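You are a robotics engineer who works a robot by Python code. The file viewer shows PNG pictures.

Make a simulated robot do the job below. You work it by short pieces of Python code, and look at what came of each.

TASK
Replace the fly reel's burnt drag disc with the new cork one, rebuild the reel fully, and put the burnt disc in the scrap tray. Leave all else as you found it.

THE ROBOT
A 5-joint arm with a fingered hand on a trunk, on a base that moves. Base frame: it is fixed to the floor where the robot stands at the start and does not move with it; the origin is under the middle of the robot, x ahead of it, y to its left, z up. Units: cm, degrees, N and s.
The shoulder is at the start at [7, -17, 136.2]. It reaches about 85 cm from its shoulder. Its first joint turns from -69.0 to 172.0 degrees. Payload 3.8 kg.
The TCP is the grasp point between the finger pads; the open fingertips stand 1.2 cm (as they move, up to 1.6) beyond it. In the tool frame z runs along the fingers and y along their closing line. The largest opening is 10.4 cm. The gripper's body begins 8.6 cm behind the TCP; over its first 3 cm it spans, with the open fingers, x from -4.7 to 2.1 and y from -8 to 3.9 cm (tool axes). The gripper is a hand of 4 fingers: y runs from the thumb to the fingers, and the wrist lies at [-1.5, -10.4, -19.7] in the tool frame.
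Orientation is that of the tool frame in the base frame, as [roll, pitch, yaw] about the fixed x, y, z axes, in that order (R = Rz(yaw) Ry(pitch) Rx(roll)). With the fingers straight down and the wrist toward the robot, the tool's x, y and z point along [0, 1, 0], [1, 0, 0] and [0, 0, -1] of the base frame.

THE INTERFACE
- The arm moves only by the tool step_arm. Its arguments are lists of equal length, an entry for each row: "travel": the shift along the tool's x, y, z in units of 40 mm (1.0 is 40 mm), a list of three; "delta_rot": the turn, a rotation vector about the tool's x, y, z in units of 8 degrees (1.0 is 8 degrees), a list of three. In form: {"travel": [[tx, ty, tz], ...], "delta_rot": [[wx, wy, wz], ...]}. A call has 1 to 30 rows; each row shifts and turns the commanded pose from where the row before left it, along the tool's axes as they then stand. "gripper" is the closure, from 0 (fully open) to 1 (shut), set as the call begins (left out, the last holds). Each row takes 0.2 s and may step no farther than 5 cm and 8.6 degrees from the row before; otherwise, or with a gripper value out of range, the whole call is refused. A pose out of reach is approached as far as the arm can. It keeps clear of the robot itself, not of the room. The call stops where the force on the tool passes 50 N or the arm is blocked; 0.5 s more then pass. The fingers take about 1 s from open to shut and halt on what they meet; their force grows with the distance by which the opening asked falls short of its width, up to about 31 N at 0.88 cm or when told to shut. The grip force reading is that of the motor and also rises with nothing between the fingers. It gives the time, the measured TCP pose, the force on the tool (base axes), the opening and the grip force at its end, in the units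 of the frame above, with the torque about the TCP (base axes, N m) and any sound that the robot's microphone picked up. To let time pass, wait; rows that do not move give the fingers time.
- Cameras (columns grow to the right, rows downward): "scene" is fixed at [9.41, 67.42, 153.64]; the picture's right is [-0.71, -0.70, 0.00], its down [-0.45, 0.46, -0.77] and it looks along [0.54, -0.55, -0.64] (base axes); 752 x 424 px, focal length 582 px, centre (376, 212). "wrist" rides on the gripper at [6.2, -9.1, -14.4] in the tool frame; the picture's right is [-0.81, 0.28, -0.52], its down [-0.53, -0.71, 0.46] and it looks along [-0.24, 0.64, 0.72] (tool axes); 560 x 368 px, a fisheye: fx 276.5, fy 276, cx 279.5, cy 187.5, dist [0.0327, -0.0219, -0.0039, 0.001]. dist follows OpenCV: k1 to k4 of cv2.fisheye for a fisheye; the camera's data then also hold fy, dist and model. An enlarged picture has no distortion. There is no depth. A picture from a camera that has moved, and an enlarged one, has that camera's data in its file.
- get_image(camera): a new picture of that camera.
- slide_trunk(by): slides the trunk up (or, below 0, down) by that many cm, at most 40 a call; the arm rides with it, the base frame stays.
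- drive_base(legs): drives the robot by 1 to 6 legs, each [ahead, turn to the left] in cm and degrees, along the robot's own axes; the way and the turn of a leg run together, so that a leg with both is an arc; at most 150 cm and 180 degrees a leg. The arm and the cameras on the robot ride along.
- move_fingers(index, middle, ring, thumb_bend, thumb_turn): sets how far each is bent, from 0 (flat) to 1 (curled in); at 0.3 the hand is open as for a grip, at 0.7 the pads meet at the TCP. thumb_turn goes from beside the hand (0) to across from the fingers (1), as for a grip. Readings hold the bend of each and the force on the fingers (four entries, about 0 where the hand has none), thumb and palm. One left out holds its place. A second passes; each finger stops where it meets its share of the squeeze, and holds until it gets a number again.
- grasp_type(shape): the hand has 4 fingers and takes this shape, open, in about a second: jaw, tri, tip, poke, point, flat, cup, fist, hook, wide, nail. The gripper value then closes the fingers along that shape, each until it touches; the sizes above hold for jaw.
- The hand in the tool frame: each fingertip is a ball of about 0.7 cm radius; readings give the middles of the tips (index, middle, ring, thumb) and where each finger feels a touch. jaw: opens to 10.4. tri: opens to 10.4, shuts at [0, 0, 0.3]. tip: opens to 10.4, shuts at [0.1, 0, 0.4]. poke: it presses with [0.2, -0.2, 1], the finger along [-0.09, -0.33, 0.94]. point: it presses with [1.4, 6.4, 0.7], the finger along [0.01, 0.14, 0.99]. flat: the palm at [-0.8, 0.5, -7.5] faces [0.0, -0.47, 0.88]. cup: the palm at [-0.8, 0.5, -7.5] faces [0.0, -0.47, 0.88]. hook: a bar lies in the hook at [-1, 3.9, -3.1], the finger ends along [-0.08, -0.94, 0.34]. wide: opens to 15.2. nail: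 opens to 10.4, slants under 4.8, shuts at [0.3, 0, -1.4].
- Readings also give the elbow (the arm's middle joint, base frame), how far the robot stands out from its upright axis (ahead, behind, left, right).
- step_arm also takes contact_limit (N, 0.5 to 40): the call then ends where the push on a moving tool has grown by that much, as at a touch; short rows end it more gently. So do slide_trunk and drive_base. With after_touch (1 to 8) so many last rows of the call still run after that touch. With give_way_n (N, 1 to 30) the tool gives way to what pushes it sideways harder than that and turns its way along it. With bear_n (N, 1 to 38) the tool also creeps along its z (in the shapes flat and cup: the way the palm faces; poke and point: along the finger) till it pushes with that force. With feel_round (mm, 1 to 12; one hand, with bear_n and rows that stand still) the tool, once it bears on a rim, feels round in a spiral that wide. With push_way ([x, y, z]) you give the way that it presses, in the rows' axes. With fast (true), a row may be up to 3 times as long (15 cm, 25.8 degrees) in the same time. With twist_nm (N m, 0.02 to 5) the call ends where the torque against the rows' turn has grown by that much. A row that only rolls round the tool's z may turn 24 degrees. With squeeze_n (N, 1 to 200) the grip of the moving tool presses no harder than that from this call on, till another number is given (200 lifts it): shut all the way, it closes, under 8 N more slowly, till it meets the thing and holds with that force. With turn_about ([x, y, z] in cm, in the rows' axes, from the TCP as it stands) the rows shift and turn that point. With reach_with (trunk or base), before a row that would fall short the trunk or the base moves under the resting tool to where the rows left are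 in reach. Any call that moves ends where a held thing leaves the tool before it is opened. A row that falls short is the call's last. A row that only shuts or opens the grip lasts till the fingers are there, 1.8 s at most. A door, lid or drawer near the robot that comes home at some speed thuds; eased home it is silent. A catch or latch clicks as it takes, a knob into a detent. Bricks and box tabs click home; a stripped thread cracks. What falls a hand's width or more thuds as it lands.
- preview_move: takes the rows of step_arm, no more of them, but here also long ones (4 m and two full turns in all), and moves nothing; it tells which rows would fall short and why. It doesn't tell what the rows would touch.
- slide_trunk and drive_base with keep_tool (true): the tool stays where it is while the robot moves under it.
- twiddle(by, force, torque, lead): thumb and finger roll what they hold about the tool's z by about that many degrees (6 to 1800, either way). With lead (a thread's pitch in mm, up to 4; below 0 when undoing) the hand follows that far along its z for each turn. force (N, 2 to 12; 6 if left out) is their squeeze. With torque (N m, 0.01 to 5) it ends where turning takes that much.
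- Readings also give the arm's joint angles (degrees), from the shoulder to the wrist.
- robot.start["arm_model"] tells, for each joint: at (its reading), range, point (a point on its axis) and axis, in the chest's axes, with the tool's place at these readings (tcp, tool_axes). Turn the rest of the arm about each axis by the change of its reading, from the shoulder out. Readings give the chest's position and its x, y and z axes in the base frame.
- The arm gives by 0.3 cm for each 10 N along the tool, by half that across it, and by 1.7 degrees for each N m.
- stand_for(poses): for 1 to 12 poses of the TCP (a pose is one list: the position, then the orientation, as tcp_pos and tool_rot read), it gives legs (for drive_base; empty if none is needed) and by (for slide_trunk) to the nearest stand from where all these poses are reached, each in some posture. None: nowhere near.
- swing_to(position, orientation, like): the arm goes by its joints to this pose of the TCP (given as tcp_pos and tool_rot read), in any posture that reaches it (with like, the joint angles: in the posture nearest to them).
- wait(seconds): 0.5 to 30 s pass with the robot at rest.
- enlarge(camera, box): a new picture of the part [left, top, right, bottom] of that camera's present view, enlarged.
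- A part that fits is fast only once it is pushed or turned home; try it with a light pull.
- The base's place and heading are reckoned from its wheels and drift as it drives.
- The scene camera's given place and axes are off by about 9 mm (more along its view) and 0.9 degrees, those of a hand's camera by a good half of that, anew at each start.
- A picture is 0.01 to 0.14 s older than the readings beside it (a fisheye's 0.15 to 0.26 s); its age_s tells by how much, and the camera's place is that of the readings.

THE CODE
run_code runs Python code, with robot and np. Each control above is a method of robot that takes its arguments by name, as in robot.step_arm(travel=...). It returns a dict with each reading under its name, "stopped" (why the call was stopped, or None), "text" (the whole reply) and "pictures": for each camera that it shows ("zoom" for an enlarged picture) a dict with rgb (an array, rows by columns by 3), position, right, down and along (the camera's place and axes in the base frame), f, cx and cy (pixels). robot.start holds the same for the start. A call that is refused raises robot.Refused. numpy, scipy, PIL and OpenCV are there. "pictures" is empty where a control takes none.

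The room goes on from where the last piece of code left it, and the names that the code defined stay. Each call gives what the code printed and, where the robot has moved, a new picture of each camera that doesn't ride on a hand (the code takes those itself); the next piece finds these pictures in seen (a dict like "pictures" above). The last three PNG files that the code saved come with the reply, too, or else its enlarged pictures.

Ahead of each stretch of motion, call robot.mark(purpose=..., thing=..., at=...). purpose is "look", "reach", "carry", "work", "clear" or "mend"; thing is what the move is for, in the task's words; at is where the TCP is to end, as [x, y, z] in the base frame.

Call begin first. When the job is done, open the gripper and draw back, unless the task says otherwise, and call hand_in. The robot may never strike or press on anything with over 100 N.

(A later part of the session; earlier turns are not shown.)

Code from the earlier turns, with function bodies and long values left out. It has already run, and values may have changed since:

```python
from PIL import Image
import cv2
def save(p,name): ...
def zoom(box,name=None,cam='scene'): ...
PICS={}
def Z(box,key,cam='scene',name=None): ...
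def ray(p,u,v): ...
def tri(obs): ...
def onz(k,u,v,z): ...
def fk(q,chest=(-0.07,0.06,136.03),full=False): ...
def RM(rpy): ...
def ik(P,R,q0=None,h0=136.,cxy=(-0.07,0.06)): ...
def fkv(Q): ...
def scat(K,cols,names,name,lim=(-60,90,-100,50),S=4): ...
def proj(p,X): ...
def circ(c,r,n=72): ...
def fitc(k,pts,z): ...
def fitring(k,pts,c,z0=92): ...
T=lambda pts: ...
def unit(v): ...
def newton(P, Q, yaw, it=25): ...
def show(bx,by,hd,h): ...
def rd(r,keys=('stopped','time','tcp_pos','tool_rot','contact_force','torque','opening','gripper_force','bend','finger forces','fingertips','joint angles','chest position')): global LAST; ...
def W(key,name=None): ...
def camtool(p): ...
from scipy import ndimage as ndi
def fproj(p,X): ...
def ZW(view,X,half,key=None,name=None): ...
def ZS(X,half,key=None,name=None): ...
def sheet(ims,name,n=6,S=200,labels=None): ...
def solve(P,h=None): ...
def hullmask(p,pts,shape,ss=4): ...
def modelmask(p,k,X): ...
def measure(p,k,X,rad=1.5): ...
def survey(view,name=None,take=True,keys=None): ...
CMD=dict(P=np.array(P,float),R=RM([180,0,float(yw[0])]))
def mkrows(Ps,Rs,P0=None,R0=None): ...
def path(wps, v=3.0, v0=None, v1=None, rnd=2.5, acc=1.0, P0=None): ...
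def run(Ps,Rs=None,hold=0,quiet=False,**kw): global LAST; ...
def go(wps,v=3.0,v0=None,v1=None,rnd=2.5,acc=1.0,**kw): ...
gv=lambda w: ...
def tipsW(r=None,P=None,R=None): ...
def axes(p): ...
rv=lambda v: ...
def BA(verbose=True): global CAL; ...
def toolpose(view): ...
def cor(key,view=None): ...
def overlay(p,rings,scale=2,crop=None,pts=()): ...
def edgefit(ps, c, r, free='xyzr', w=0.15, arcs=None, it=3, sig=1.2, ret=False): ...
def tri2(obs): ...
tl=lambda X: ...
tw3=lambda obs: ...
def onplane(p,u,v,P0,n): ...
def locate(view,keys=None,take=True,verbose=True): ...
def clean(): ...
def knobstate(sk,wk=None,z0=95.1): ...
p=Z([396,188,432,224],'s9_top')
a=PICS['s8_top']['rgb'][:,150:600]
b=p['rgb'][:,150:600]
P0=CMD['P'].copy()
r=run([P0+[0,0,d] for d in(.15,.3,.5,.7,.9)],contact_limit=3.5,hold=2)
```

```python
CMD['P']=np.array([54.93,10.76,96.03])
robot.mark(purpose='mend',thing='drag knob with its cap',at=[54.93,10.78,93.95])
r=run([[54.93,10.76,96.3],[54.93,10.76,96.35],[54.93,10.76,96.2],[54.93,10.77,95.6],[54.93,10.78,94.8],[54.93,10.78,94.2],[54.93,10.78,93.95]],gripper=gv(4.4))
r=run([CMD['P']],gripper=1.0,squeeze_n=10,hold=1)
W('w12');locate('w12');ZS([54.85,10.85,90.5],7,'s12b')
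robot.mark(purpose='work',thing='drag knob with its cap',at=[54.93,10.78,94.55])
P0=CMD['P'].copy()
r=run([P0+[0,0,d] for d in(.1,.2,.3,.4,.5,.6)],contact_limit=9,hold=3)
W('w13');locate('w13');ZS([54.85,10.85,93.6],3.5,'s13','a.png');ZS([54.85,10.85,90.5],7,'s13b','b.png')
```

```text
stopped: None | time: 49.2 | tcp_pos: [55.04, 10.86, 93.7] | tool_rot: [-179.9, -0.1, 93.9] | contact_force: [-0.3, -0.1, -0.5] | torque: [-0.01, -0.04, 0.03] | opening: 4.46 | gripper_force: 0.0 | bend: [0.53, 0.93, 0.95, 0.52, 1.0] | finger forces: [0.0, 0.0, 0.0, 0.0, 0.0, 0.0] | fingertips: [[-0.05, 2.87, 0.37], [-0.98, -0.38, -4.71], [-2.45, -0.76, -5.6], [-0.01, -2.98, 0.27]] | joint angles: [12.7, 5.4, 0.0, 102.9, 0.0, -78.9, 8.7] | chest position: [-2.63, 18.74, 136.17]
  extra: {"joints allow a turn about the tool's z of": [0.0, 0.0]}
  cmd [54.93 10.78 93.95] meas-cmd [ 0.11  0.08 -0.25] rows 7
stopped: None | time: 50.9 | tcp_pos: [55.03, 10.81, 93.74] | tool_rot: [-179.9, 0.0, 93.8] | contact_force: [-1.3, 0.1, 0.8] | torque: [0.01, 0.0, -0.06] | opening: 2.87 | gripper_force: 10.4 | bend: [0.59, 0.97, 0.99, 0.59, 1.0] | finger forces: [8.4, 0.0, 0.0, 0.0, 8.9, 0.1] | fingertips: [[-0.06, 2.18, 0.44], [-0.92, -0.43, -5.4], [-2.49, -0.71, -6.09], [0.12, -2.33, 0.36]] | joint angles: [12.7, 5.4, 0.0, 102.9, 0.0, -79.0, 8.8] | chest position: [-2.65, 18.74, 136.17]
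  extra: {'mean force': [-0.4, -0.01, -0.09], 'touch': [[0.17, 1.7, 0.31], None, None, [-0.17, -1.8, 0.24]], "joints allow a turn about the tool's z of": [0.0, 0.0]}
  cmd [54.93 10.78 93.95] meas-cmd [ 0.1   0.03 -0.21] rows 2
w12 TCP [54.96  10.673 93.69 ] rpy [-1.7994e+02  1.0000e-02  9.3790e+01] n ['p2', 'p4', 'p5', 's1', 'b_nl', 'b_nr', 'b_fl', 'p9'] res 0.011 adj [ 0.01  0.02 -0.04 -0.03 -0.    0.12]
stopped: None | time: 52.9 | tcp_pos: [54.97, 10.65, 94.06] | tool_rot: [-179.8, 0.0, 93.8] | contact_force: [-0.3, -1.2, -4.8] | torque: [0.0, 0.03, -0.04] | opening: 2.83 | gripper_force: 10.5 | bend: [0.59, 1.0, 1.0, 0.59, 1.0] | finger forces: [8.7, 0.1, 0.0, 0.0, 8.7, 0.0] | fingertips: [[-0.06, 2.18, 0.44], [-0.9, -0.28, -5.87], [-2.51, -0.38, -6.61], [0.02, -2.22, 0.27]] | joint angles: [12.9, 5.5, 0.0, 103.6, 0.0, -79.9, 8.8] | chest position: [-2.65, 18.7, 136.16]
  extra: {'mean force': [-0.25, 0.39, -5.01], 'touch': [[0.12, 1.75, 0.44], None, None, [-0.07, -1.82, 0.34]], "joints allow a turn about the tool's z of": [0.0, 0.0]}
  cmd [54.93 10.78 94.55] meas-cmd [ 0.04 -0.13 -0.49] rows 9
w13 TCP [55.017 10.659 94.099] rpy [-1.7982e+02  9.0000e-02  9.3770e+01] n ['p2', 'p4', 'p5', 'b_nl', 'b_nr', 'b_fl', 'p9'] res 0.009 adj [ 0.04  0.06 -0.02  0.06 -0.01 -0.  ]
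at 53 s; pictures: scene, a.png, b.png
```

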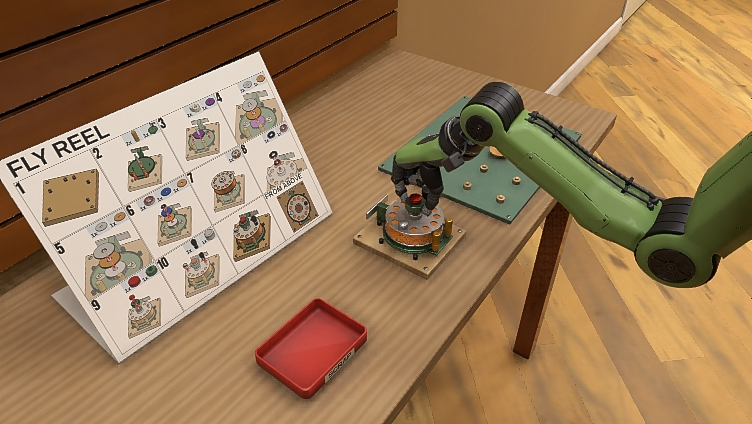

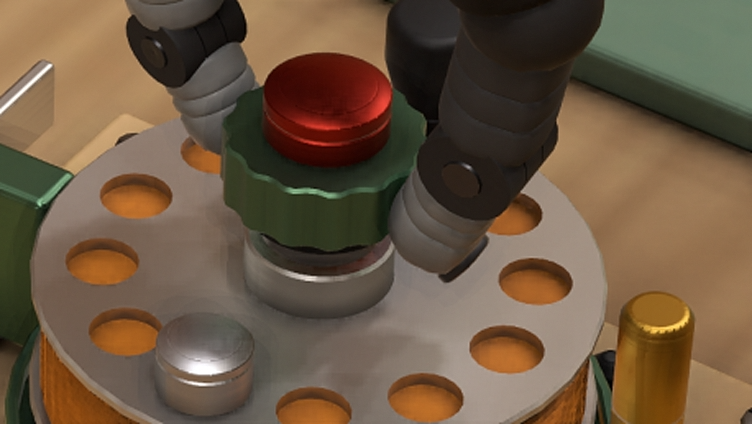

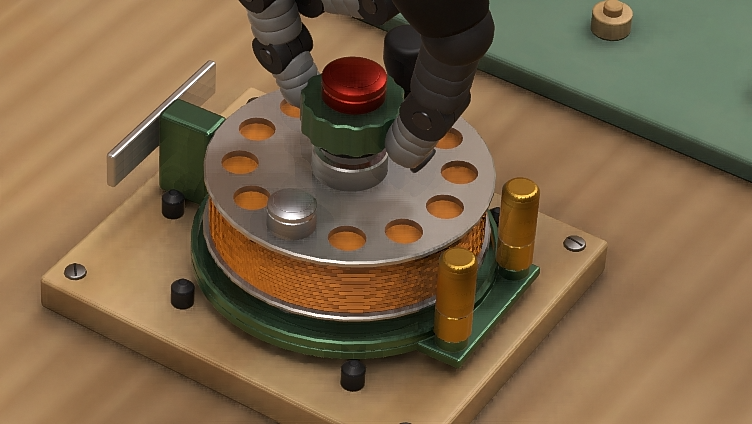

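```python
CMD['P']=CMD['P']+[0.03,-0.05,-0.26]
robot.mark(purpose='mend',thing='fly reel (back into its nest)',at=[54.93,10.8,93.7])
P0=CMD['P'].copy()
r=run([P0+[-.01,.02,-.15],P0+[-.02,.04,-.3],P0+[-.03,.06,-.45],P0+[-.03,.07,-.6]],hold=1)
robot.mark(purpose='reach',thing='red cap',at=[54.93,10.8,94.6])
P0=CMD['P'].copy()
r=run([P0,P0,P0+[0,0,.4],P0+[0,0,1.0],P0+[0,0,1.5],P0+[0,0,1.7]],gripper=gv(6))
r=robot.grasp_type(shape='nail');rd(r)
r=run([CMD['P'],CMD['P'],CMD['P'],CMD['P']-[0,0,.2],CMD['P']-[0,0,.4]],gripper=gv(2.5),hold=2)
W('w14');locate('w14');p=Z([396,188,432,224],'s14_top');ZW('w14',[54.8,10.9,95.3],2.8,'w14_c','b.png');ZS([54.85,10.85,94.6],3.5,'s14','a.png')
knobstate('s14_top','w14_c')
print(tipsW(P=CAL['T']['w14'][0],R=CAL['T']['w14'][1]).round(2))
```

```text
stopped: None | time: 54.7 | tcp_pos: [54.88, 10.83, 93.72] | tool_rot: [-179.9, -0.1, 93.9] | contact_force: [1.6, -2.1, 0.3] | torque: [-0.03, -0.04, -0.06] | opening: 2.87 | gripper_force: 10.1 | bend: [0.59, 1.0, 1.0, 0.59, 1.0] | finger forces: [10.2, 0.0, 0.0, 0.0, 8.2, 0.0] | fingertips: [[-0.06, 2.18, 0.44], [-0.9, -0.28, -5.87], [-2.51, -0.38, -6.61], [0.02, -2.22, 0.27]] | joint angles: [12.5, 5.3, 0.0, 103.2, 0.0, -79.0, 8.8] | chest position: [-2.7, 18.69, 136.16]
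  extra: {'touch': [[0.03, 1.66, 0.39], None, None, [-0.05, -1.75, 0.24]], "joints allow a turn about the tool's z of": [0.0, 0.0]}
  cmd [54.93 10.8  93.69] meas-cmd [-0.05  0.03  0.03] rows 5
stopped: None | time: 57.2 | tcp_pos: [54.8, 10.93, 95.41] | tool_rot: [180.0, -0.1, 93.9] | contact_force: [-0.7, 0.2, 0.4] | torque: [0.0, 0.03, 0.01] | opening: 6.04 | gripper_force: 0.0 | bend: [0.47, 0.93, 0.95, 0.46, 1.0] | finger forces: [0.1, 0.1, 0.1, 0.0, 0.1, 0.0] | fingertips: [[-0.03, 3.68, 0.42], [-0.88, -0.45, -4.7], [-2.49, -0.73, -5.63], [-0.03, -3.79, 0.33]] | joint angles: [13.5, 5.3, 0.0, 105.4, 0.0, -82.3, 8.7] | chest position: [-2.68, 18.79, 136.2]
  extra: {"joints allow a turn about the tool's z of": [0.0, 0.0]}
  cmd [54.93 10.8  95.39] meas-cmd [-0.13  0.13  0.02] rows 6
stopped: None | time: 58.1 | tcp_pos: [54.81, 10.92, 95.38] | tool_rot: [-179.9, -0.1, 93.9] | contact_force: [0.6, 1.0, 0.3] | torque: [0.02, -0.01, 0.01] | opening: 10.1 | gripper_force: 0.0 | bend: [0.32, 0.93, 0.95, 0.33, 0.98] | finger forces: [0.0, 0.0, 0.0, 0.1, 0.0, 0.1] | fingertips: [[0.03, 5.63, 0.29], [-0.88, -0.45, -4.7], [-2.49, -0.73, -5.63], [-0.01, -5.84, 0.24]] | joint angles: [13.6, 5.3, 0.0, 105.4, 0.0, -82.3, 8.7] | chest position: [-2.68, 18.79, 136.2]
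stopped: None | time: 61.1 | tcp_pos: [54.81, 10.96, 95.04] | tool_rot: [-179.9, -0.1, 93.9] | contact_force: [-0.2, -0.3, 0.0] | torque: [-0.02, 0.0, 0.0] | opening: 2.53 | gripper_force: 0.1 | bend: [0.71, 0.93, 0.95, 0.5, 1.0] | finger forces: [0.0, 0.1, 0.1, 0.0, 0.1, 0.0] | fingertips: [[0.23, 1.86, -1.47], [-0.88, -0.45, -4.7], [-2.49, -0.73, -5.63], [0.18, -2.06, -1.44]] | joint angles: [13.4, 5.3, 0.0, 104.9, 0.0, -81.6, 8.7] | chest position: [-2.68, 18.79, 136.2]
  extra: {'mean force': [-0.2, 0.2, 0.06], "joints allow a turn about the tool's z of": [0.0, 0.0]}
  cmd [54.93 10.8  94.99] meas-cmd [-0.12  0.16  0.05] rows 7
w14 TCP [54.851 10.848 95.019] rpy [-1.7996e+02 -5.0000e-02  9.3870e+01] n ['p2', 'p4', 'p5', 'b_nl', 'b_nr', 'b_fl', 'p9'] res 0.006 adj [-0.    0.   -0.01 -0.01  0.    0.06]
hub [54.831 10.746] (46, 0.91) cap at [54.844 10.757 95.105] (81, 0.84)
  two-view cap (array([54.826, 10.757, 95.116,  1.025]), (146, 0.82))
[[ 56.69  11.2   96.49]
 [ 54.47   9.94  99.72]
 [ 54.3    8.31 100.65]
 [ 52.78  10.89  96.46]]
at 61 s; pictures: scene, b.png, a.png
```

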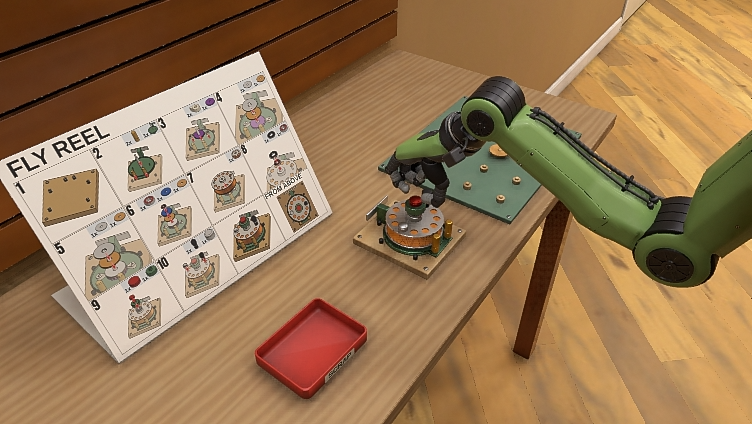

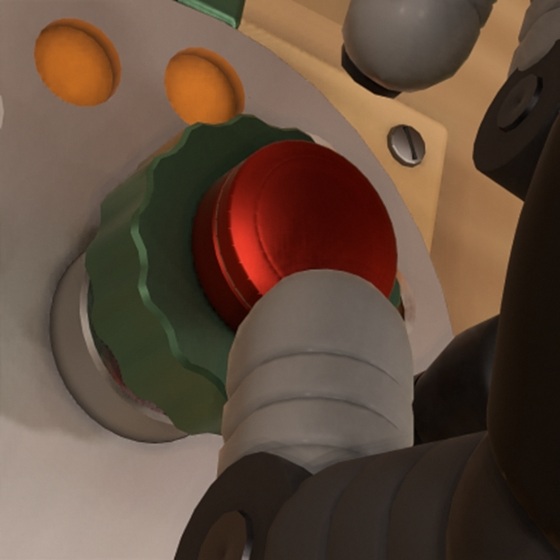

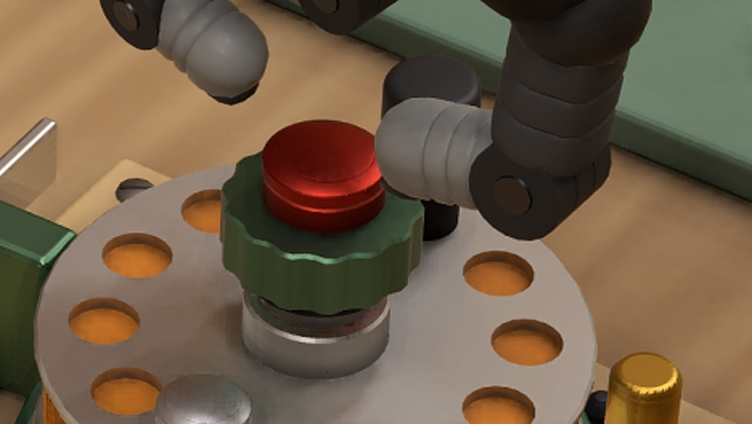

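```python
P0=CMD['P'].copy();d=np.array([.05,-.28,0])
Ps=[P0+d*.7+[0,0,-.3],P0+d+[0,0,-.7],P0+d+[0,0,-1.0]]+[P0+d+[0,0,-z] for z in np.arange(1.12,1.8,.12)]
r=run(Ps,contact_limit=2.5)
W('w15');locate('w15');ZW('w15',[54.8,10.9,95.0],2.8,'w15_c','b.png');ZS([54.85,10.85,94.6],3.,'s15','a.png')
print(tipsW(P=CAL['T']['w15'][0],R=CAL['T']['w15'][1]).round(2))
```

```text
stopped: stopped in row 9: the force on the tool changed by as much as was asked; the commanded pose now lies on the row's line, as far along as the tool got | time: 63.7 | tcp_pos: [54.91, 10.77, 93.53] | tool_rot: [179.9, -0.3, 93.3] | contact_force: [-0.2, -0.3, 2.0] | torque: [0.06, -0.03, 0.02] | opening: 2.52 | gripper_force: 0.1 | bend: [0.71, 0.93, 0.95, 0.5, 1.0] | finger forces: [1.4, 0.0, 0.0, 0.0, 0.1, 0.1] | fingertips: [[0.17, 1.94, -1.41], [-0.88, -0.45, -4.7], [-2.49, -0.73, -5.63], [0.18, -2.06, -1.44]] | joint angles: [12.5, 5.5, 0.0, 102.8, 0.0, -78.6, 9.3] | chest position: [-2.73, 18.81, 136.2]
  extra: {'touch': [[0.5, 1.6, -0.7], None, None, None], "joints allow a turn about the tool's z of": [0.0, 0.0], 'stopped in row 9': "the force on the tool changed by as much as was asked; the commanded pose now lies on the row's line, as far along as the tool got"}
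  cmd [54.98 10.52 93.27] meas-cmd [-0.07  0.25  0.26] rows 9
w15 TCP [54.969 10.609 93.487] rpy [ 1.7993e+02 -1.6000e-01  9.3420e+01] n ['p2', 'p4', 'p5', 'b_nl', 'b_nr', 'b_fl', 'p9'] res 0.008 adj [ 0.03 -0.03 -0.09  0.02  0.01  0.05]
[[56.89 10.89 94.9 ]
 [54.57  9.69 98.18]
 [54.38  8.06 99.11]
 [52.9  10.66 94.92]]
at 64 s; pictures: scene, b.png, a.png
```

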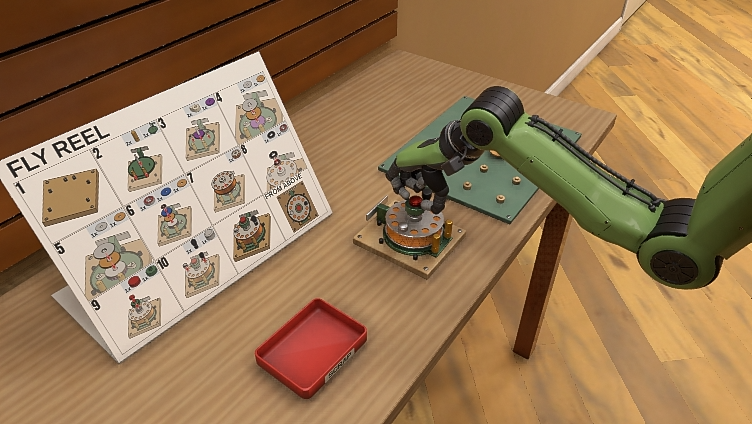

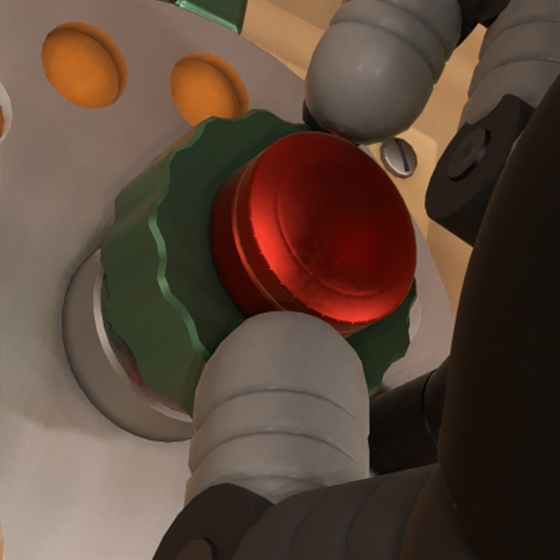

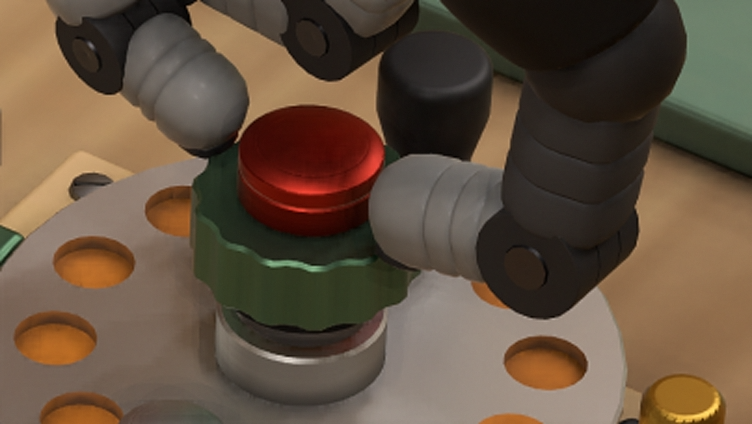

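```python
CMD['P']=np.array([54.98,10.52,93.5])
r=run([CMD['P']],gripper=1.0,squeeze_n=8,bear_n=3,hold=2)
W('w16');locate('w16');ZW('w16',[54.8,10.9,95.0],2.8,'w16_c','b.png');ZS([54.85,10.85,94.6],3.,'s16','a.png')
print(tipsW(P=CAL['T']['w16'][0],R=CAL['T']['w16'][1]).round(2))
```

```text
stopped: None | time: 65.6 | tcp_pos: [54.91, 10.77, 93.54] | tool_rot: [179.9, -0.3, 93.3] | contact_force: [-0.1, 0.1, 3.1] | torque: [0.0, -0.04, 0.0] | opening: 1.6 | gripper_force: 8.2 | bend: [0.73, 1.0, 1.0, 0.5, 1.0] | finger forces: [9.1, 0.1, 0.0, 0.0, 7.7, 0.0] | fingertips: [[0.3, 1.57, -1.41], [-0.87, -0.27, -5.8], [-2.47, -0.51, -6.53], [0.27, -1.8, -1.58]] | joint angles: [12.4, 5.5, 0.0, 102.8, 0.0, -78.6, 9.3] | chest position: [-2.71, 18.8, 136.2]
  extra: {'mean force': [0.36, 0.35, 3.47], 'touch': [[0.43, 1.1, -1.02], None, None, [0.12, -1.1, -1.08]], "joints allow a turn about the tool's z of": [0.0, 0.0]}
  cmd [54.98 10.52 93.5 ] meas-cmd [-0.07  0.25  0.04] rows 3
w16 TCP [54.943 10.618 93.537] rpy [ 1.7987e+02 -1.7000e-01  9.3410e+01] n ['p2', 'p4', 'p5', 'b_nl', 'b_nr', 'b_fl', 'p9'] res 0.007 adj [-0.   -0.01 -0.05  0.01  0.01  0.06]
[[ 56.49  11.01  94.95]
 [ 54.71   9.72  99.33]
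 [ 54.57   8.1  100.06]
 [ 53.13  10.78  95.11]]
at 66 s; pictures: scene, b.png, a.png
```

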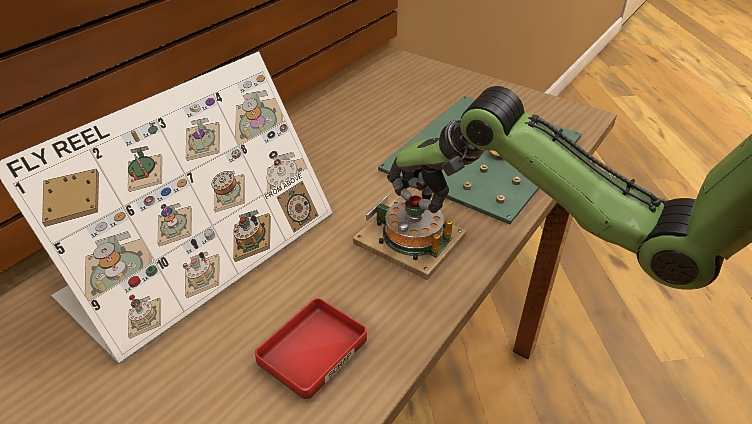

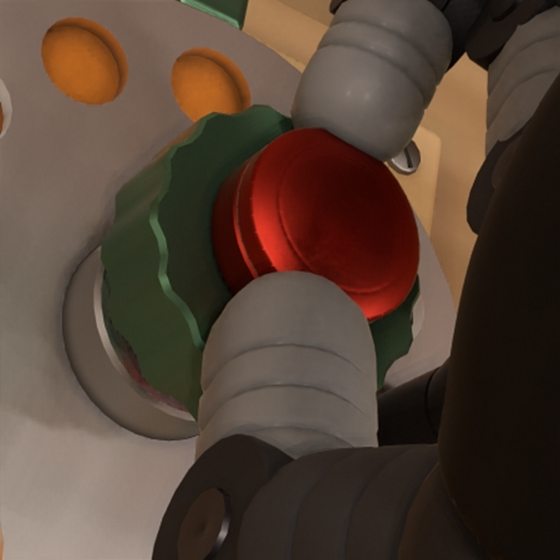

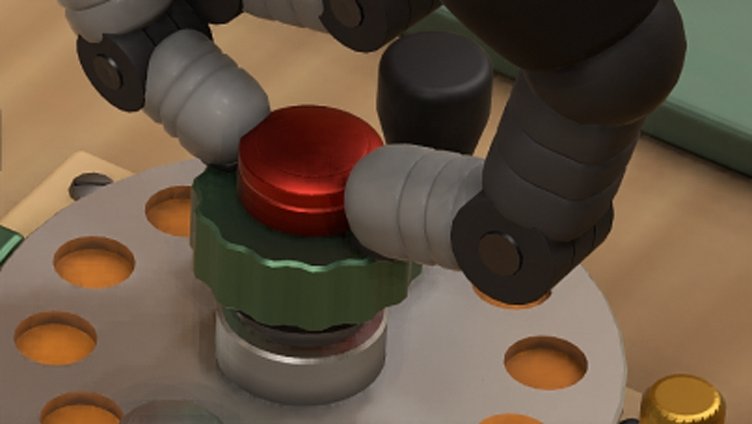

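```python
robot.mark(purpose='work',thing='red cap',at=[54.98,10.52,94.0])
P0=CMD['P'].copy()
r=run([P0+[0,0,d] for d in(.1,.2,.3,.4)],hold=2)
W('w17');locate('w17');ZW('w17',[54.8,10.9,95.0],2.8,'w17_c','b.png');ZS([54.85,10.85,94.6],3.,'s17','a.png')
print(tipsW(P=CAL['T']['w17'][0],R=CAL['T']['w17'][1]).round(2))
```

```text
stopped: None | time: 66.9 | tcp_pos: [54.95, 10.59, 93.66] | tool_rot: [-180.0, -0.2, 93.3] | contact_force: [0.3, 1.7, -2.6] | torque: [0.0, -0.03, 0.01] | opening: 1.5 | gripper_force: 7.4 | bend: [0.73, 1.0, 1.0, 0.5, 1.0] | finger forces: [6.5, 0.0, 0.0, 0.0, 6.4, 0.1] | fingertips: [[0.29, 1.48, -1.22], [-0.87, -0.18, -5.83], [-2.47, -0.51, -6.53], [0.27, -1.8, -1.58]] | joint angles: [12.6, 5.6, 0.0, 103.1, 0.0, -79.1, 9.3] | chest position: [-2.64, 18.8, 136.19]
  extra: {'mean force': [0.09, 0.92, -2.38], 'touch': [[0.25, 1.02, -1.07], None, None, [0.14, -1.11, -1.11]], "joints allow a turn about the tool's z of": [0.0, 0.0]}
  cmd [54.98 10.52 93.9 ] meas-cmd [-0.03  0.07 -0.24] rows 6
w17 TCP [54.944 10.582 93.661] rpy [-1.7997e+02 -1.3000e-01  9.3430e+01] n ['p2', 'p4', 'p5', 'b_nl', 'b_nr', 'b_fl', 'p9'] res 0.009 adj [-0.01  0.05 -0.02 -0.03  0.01 -0.03]
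[[ 56.41  10.96  94.88]
 [ 54.82   9.69  99.49]
 [ 54.59   8.07 100.19]
 [ 53.13  10.74  95.24]]
at 67 s; pictures: scene, b.png, a.png
```

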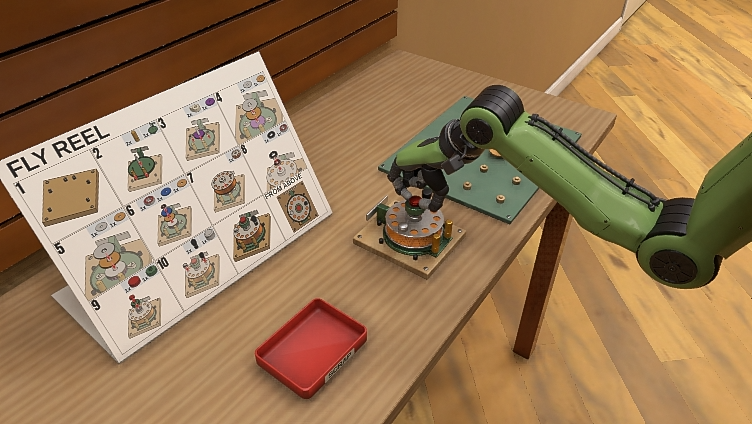

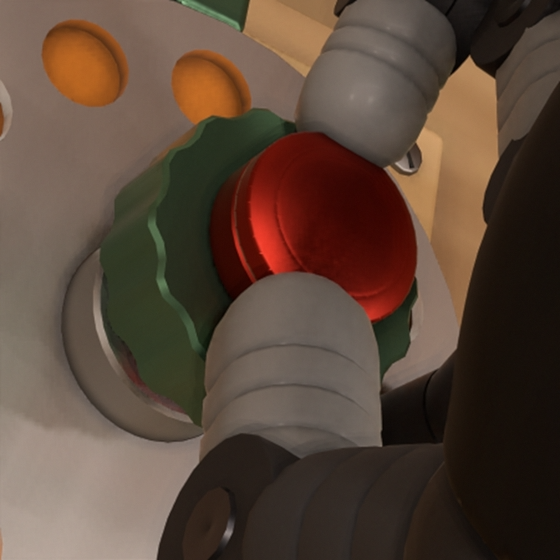

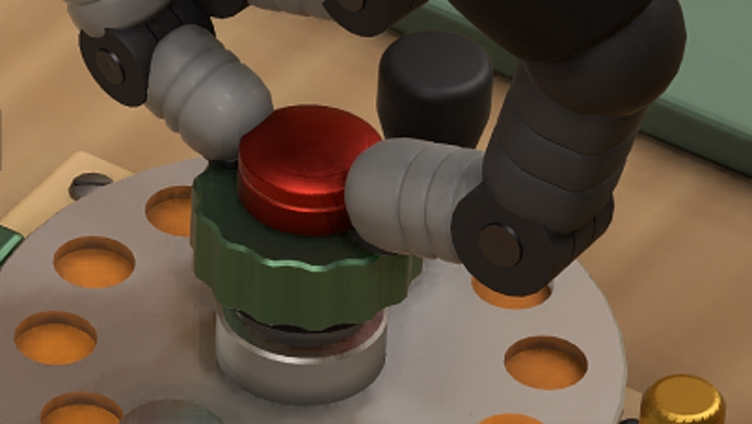

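```python
P0=CMD['P'].copy()
r=run([P0+[0,0,d] for d in(.1,.2,.3)],hold=2)
W('w18');locate('w18');ZW('w18',[54.8,10.9,95.0],2.8,'w18_c','b.png');ZS([54.85,10.85,94.6],3.,'s18','a.png')
print(tipsW(P=CAL['T']['w18'][0],R=CAL['T']['w18'][1]).round(2))
```

```text
stopped: None | time: 68.2 | tcp_pos: [54.98, 10.65, 94.06] | tool_rot: [-180.0, -0.2, 93.3] | contact_force: [-0.6, 0.7, -4.0] | torque: [0.05, -0.01, -0.01] | opening: 1.46 | gripper_force: 7.7 | bend: [0.73, 1.0, 1.0, 0.5, 1.0] | finger forces: [6.7, 0.0, 0.1, 0.0, 6.6, 0.0] | fingertips: [[0.29, 1.48, -1.22], [-0.87, -0.18, -5.83], [-2.53, -0.35, -6.56], [0.25, -1.74, -1.38]] | joint angles: [12.7, 5.6, 0.0, 103.5, 0.0, -79.6, 9.3] | chest position: [-2.63, 18.65, 136.21]
  extra: {'mean force': [-0.04, 0.13, -4.15], 'touch': [[0.4, 1.01, -0.8], None, None, [0.27, -1.13, -0.93]], "joints allow a turn about the tool's z of": [0.0, 0.0]}
  cmd [54.98 10.52 94.2 ] meas-cmd [ 0.    0.13 -0.14] rows 5
w18 TCP [54.947 10.516 93.91 ] rpy [-1.7995e+02 -1.0000e-01  9.3360e+01] n ['p2', 'p4', 'p5', 'b_nl', 'b_nr', 'b_fl', 'p9'] res 0.017 adj [ 0.   -0.02 -0.08 -0.03  0.01  0.03]
[[ 56.41  10.89  95.13]
 [ 54.82   9.63  99.74]
 [ 54.75   7.96 100.47]
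 [ 53.2   10.66  95.29]]
at 68 s; pictures: scene, b.png, a.png
```

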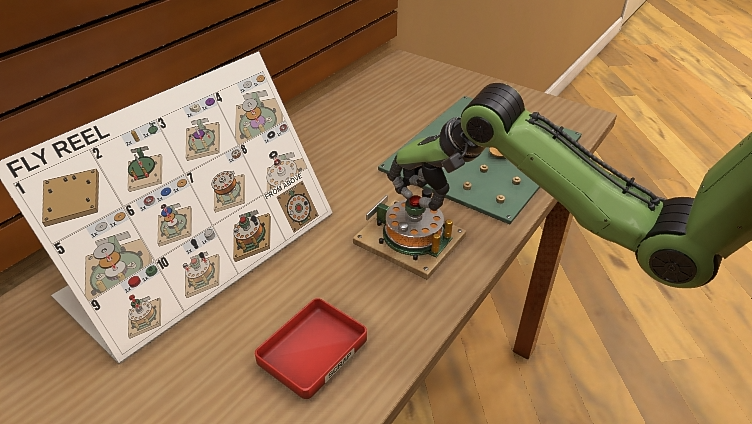

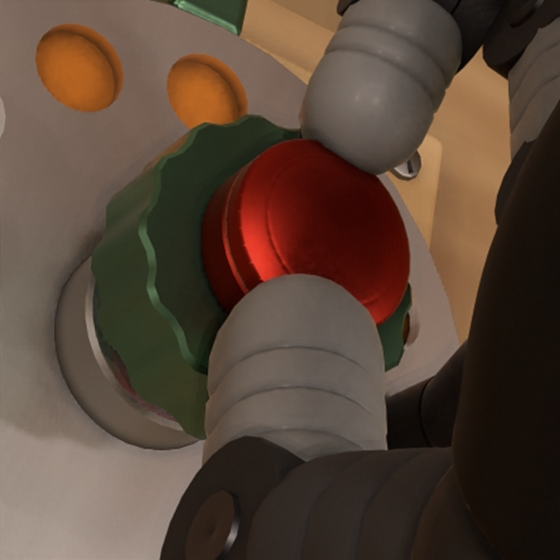

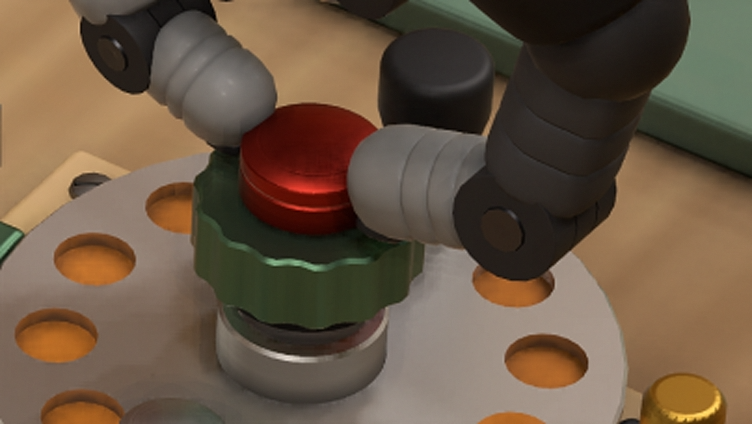

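```python
P0=CMD['P'].copy()
r=run([P0+[0,0,-d] for d in(.2,.4,.58)],hold=1)
W('w19');locate('w19');ZW('w19',[54.8,10.75,95.0],1.6,'w19_c')
robot.mark(purpose='work',thing='red cap (unscrew)',at=CMD['P'].round(2).tolist())
r=robot.twiddle(by=-140,force=8);rd(r)
W('w20');locate('w20');ZW('w20',[54.8,10.75,95.0],1.6,'w20_c');ZS([54.85,10.85,94.6],3.,'s20','a.png');p=Z([396,188,432,224],'s20_top')
Image.fromarray(np.hstack([PICS['w19_c']['rgb'],PICS['w20_c']['rgb']])).save('b.png')
knobstate('s20_top','w20_c');
```

```text
stopped: None | time: 69.1 | tcp_pos: [54.93, 10.69, 94.03] | tool_rot: [179.8, -0.3, 93.3] | contact_force: [0.4, -2.9, 4.4] | torque: [0.02, 0.02, -0.01] | opening: 1.53 | gripper_force: 8.2 | bend: [0.73, 1.0, 1.0, 0.5, 1.0] | finger forces: [9.8, 0.0, 0.0, 0.0, 10.2, 0.0] | fingertips: [[0.29, 1.48, -1.22], [-0.87, -0.18, -5.83], [-2.53, -0.35, -6.56], [0.22, -1.72, -1.53]] | joint angles: [12.6, 5.6, 0.0, 103.2, 0.0, -78.9, 9.3] | chest position: [-2.7, 18.67, 136.18]
  extra: {'touch': [[0.38, 1.02, -0.78], None, None, [0.18, -1.03, -0.93]], "joints allow a turn about the tool's z of": [0.0, 0.0]}
  cmd [54.98 10.52 93.62] meas-cmd [-0.05  0.17  0.41] rows 4
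w19 TCP [54.953 10.548 93.822] rpy [ 1.7982e+02 -1.6000e-01  9.3370e+01] n ['p2', 'p4', 'p5', 'b_nl', 'b_nr', 'b_fl', 'p9'] res 0.011 adj [ 0.08 -0.01 -0.09  0.06  0.01  0.07]
stopped: None | time: 83.8 | tcp_pos: [54.87, 10.59, 93.44] | tool_rot: [-180.0, -0.3, 93.3] | contact_force: [-0.7, 0.5, 0.5] | torque: [0.02, -0.01, -0.02] | opening: 2.3 | gripper_force: 0.1 | bend: [0.71, 0.96, 0.98, 0.5, 1.0] | finger forces: [0.7, 0.1, 0.1, 0.0, 0.0, 0.0] | fingertips: [[0.3, 1.81, -1.39], [-0.85, -0.28, -5.09], [-2.54, -0.64, -6.02], [0.35, -1.89, -1.52]] | joint angles: [12.4, 5.6, 0.0, 103.0, 0.0, -78.7, 9.3] | chest position: [-2.66, 18.7, 136.17]
  extra: {'touch': [[0.71, 1.54, -0.71], None, None, None], 'fingers rolled': -138.0, 'strokes': 7}
w20 TCP [54.876 10.542 93.531] rpy [ 1.7996e+02 -1.0000e-01  9.3400e+01] n ['p2', 'p4', 'p5', 'b_nl', 'b_nr', 'b_fl', 'p9'] res 0.007 adj [ 0.06  0.01 -0.03  0.03  0.    0.05]
hub [54.831 10.737] (46, 0.93) cap at [54.844 10.747 95.107] (86, 0.85)
  two-view cap (array([54.807, 10.747, 95.116,  1.025]), (174, 0.68))
at 84 s; pictures: scene, a.png, b.png
```

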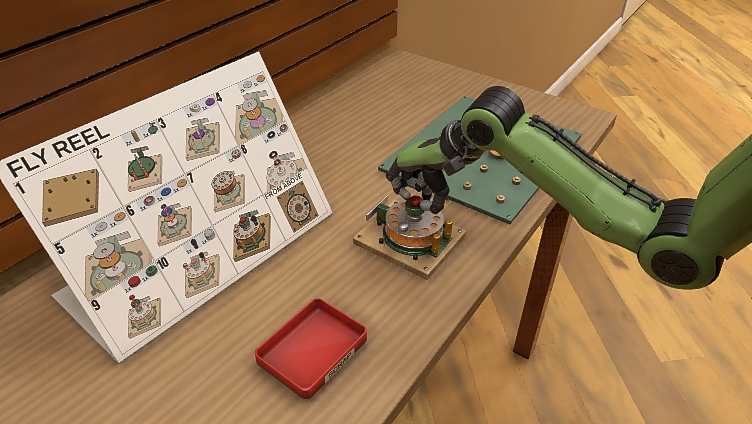

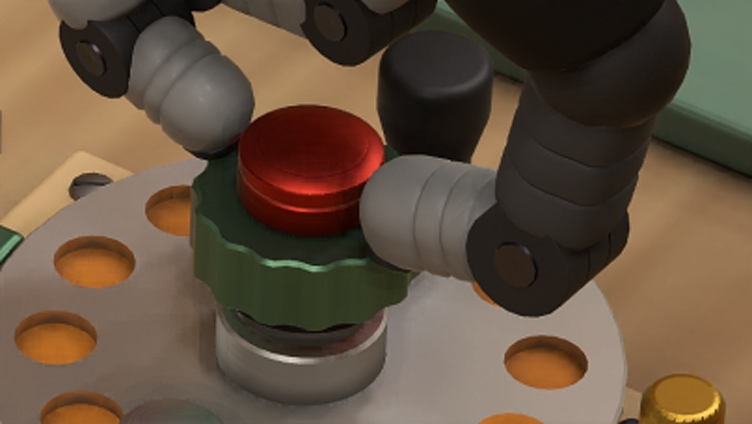

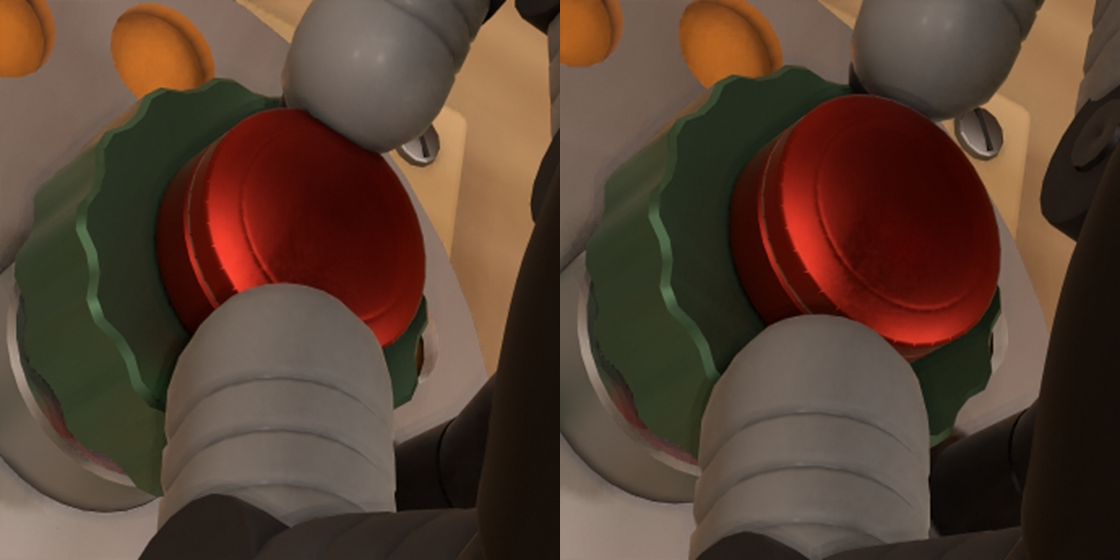

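```python
def unwrap(key,a0=60,a1=200):
    p=cor(key);x,q=edgefit([p],[54.82,10.75,95.11],1.025,'xy',w=.1)
    A=np.radians(np.linspace(a0,a1,1100));rows=[]
    prof=[(r,95.11+(1.025-r)*.35) for r in np.linspace(.5,1.025,90)]+[(1.025,95.11-d) for d in np.linspace(0,.5,60)]
    for r,z in prof:
        uv=proj(p,np.c_[x[0]+r*np.cos(A),x[1]+r*np.sin(A),np.full(len(A),z)])
        rows.append(np.stack([ndi.map_coordinates(p['rgb'][...,c].astype(float),uv.T[::-1],order=3) for c in range(3)],1))
    im=np.array(rows);g=im[...,0];hp=g-ndi.gaussian_filter1d(g,25,axis=1)
    return np.clip(128+hp*6,0,255).astype(np.uint8)
Image.fromarray(np.vstack([unwrap(k) for k in('w14_c','w15_c','w19_c','w20_c')])).save('a.png')
```

```text
at 84 s; pictures: a.png
```

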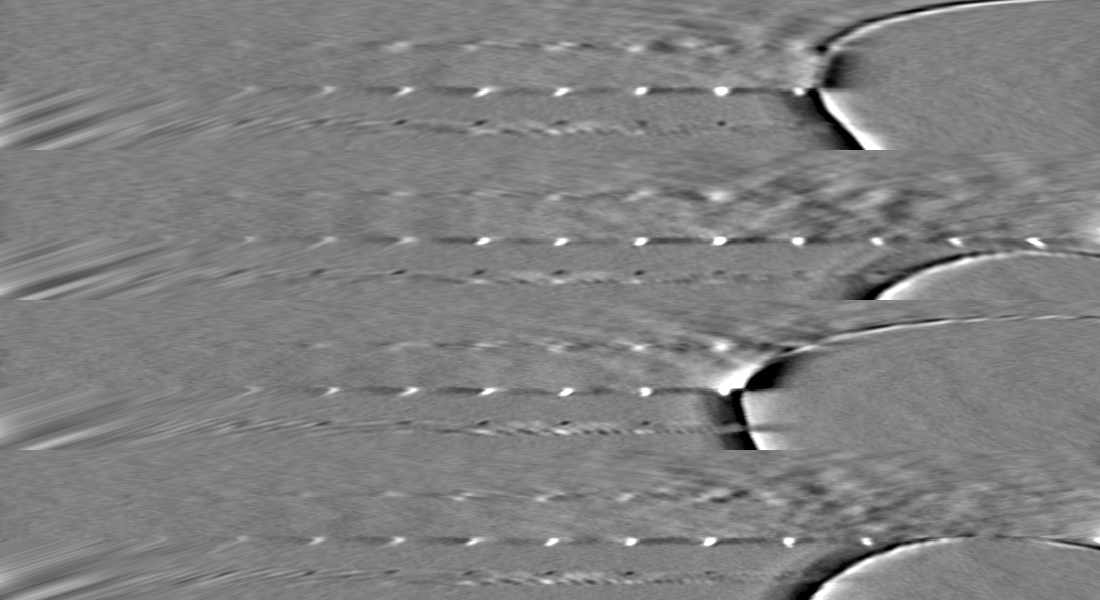

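```python
def unwrap2(key,c,a0=90,a1=200):
    p=cor(key);A=np.radians(np.linspace(a0,a1,1100));rows=[]
    prof=[(r,95.11+(1.025-r)*.35) for r in np.linspace(.6,1.025,50)]+[(1.025,95.11-d) for d in np.linspace(0,.4,40)]+[(r,94.25) for r in np.linspace(1.4,1.85,70)]
    for r,z in prof:
        uv=proj(p,np.c_[c[0]+r*np.cos(A),c[1]+r*np.sin(A),np.full(len(A),z)])
        rows.append(np.stack([ndi.map_coordinates(p['rgb'][...,ch].astype(float),uv.T[::-1],order=3) for ch in range(3)],1))
    return np.clip(np.array(rows)*1.5,0,255).astype(np.uint8)
Image.fromarray(np.vstack([unwrap2(k,[54.83,10.75]) for k in('w14_c','w15_c','w19_c','w20_c')])).save('a.png')
for k in('w14_c','w15_c','w19_c','w20_c'): print(edgefit([cor(k)],[54.82,10.75,95.11],1.025,'xy',w=.1))
```

```text
(array([54.81 , 10.745, 95.11 ,  1.025]), (65, 0.97))
(array([54.797, 10.747, 95.11 ,  1.025]), (88, 0.93))
(array([54.783, 10.768, 95.11 ,  1.025]), (61, 0.89))
(array([54.801, 10.741, 95.11 ,  1.025]), (89, 0.96))
at 84 s; pictures: a.png
```

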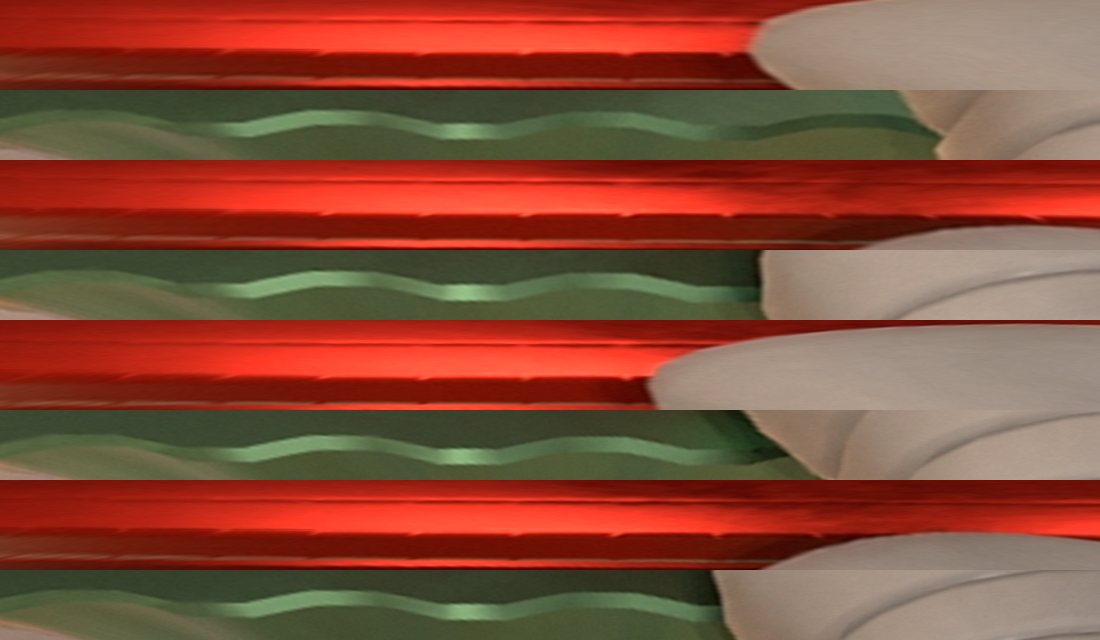

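```python
r=robot.twiddle(by=-15,force=8);rd(r)
W('w21');locate('w21');ZW('w21',[54.8,10.75,95.0],1.6,'w21_c')
Image.fromarray(np.vstack([unwrap2(k,[54.83,10.75]) for k in('w15_c','w20_c','w21_c')])).save('a.png')
```

```text
stopped: it turns too hard, or the strokes slip, at about 0.06 N m | time: 90.7 | tcp_pos: [54.87, 10.6, 93.42] | tool_rot: [-180.0, -0.2, 93.3] | contact_force: [-1.0, -0.6, 0.9] | torque: [0.01, -0.03, 0.0] | opening: 2.29 | gripper_force: 0.1 | bend: [0.72, 0.96, 0.97, 0.5, 1.0] | finger forces: [0.5, 0.0, 0.1, 0.0, 0.0, 0.0] | fingertips: [[0.35, 1.95, -1.45], [-0.85, -0.28, -5.09], [-2.5, -0.69, -5.89], [0.23, -1.93, -1.48]] | joint angles: [12.4, 5.6, 0.0, 102.9, 0.0, -78.7, 9.3] | chest position: [-2.68, 18.7, 136.12]
  extra: {'mean force': [0.81, -0.02, 1.27], 'touch': [[0.72, 1.34, -0.71], None, None, None], 'fingers rolled': -10.0, 'strokes': 2}
w21 TCP [54.867 10.568 93.51 ] rpy [ 1.7994e+02 -8.0000e-02  9.3400e+01] n ['p2', 'p4', 'p5', 'p7', 'b_nl', 'b_nr', 'b_fl', 'p9'] res 3.507 adj [ 0.05  0.02 -0.03  0.02 -0.03  0.03]
at 91 s; pictures: scene, a.png
```

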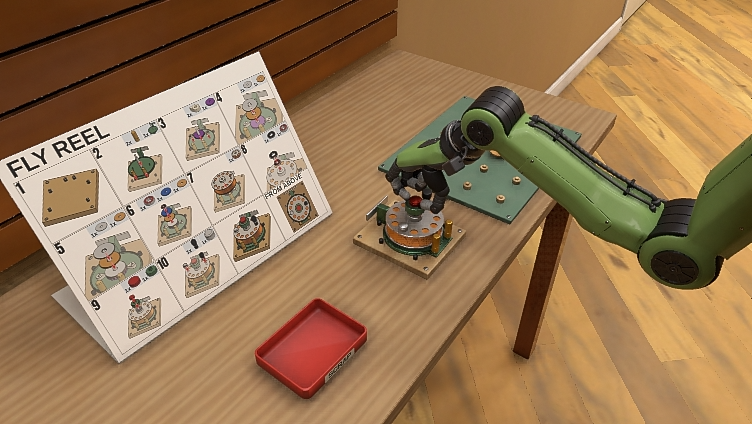

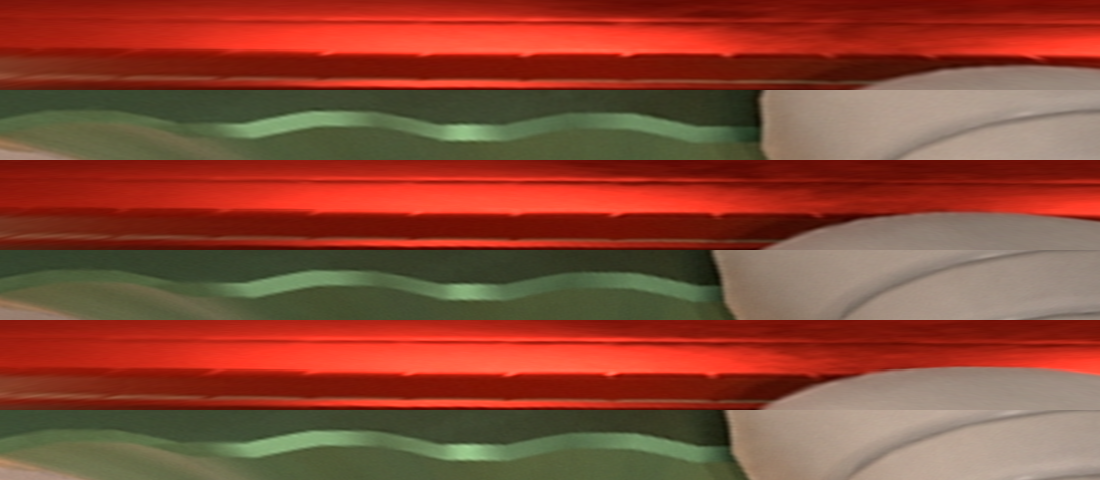

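```python
sp=cor('s14_top');Z([376,188,452,258],'s21_sp',name='a.png')
ZW('w21',[54.2,14.2,92],2.,'w21_cw')
print('cw',edgefit([cor('s21_sp'),cor('w21_cw')],[54.2,14.3,92.15],.8,'xyzr',w=.25))
print('cw0',edgefit([cor('s_sp'),cor('w1_reel'),cor('w2_reel')],[54.25,14.35,92.15],.8,'xyzr',w=.25))
print('handle0',edgefit([cor('s_top'),cor('w1_reel'),cor('w2_reel')],[55.42,7.36,94.2],.85,'xyzr',w=.25,arcs=[[(100,260)]]*3))
print('handle',edgefit([cor('s14_top')],[55.42,7.3,94.2],.85,'xy',w=.25,arcs=[[(100,260)]]),edgefit([cor('s_top')],[55.42,7.3,94.2],.85,'xy',w=.25,arcs=[[(100,260)]]))
```

```text
cw (array([54.166, 14.266, 92.265,  0.782]), (174, 0.67))
cw0 (array([54.269, 14.403, 92.253,  0.78 ]), (260, 0.72))
handle0 (array([55.405,  7.316, 94.363,  0.809]), (147, 0.84))
handle (array([55.561,  7.083, 94.2  ,  0.85 ]), (45, 0.82)) (array([55.523,  7.184, 94.2  ,  0.85 ]), (40, 0.78))
at 91 s; pictures: a.png
```

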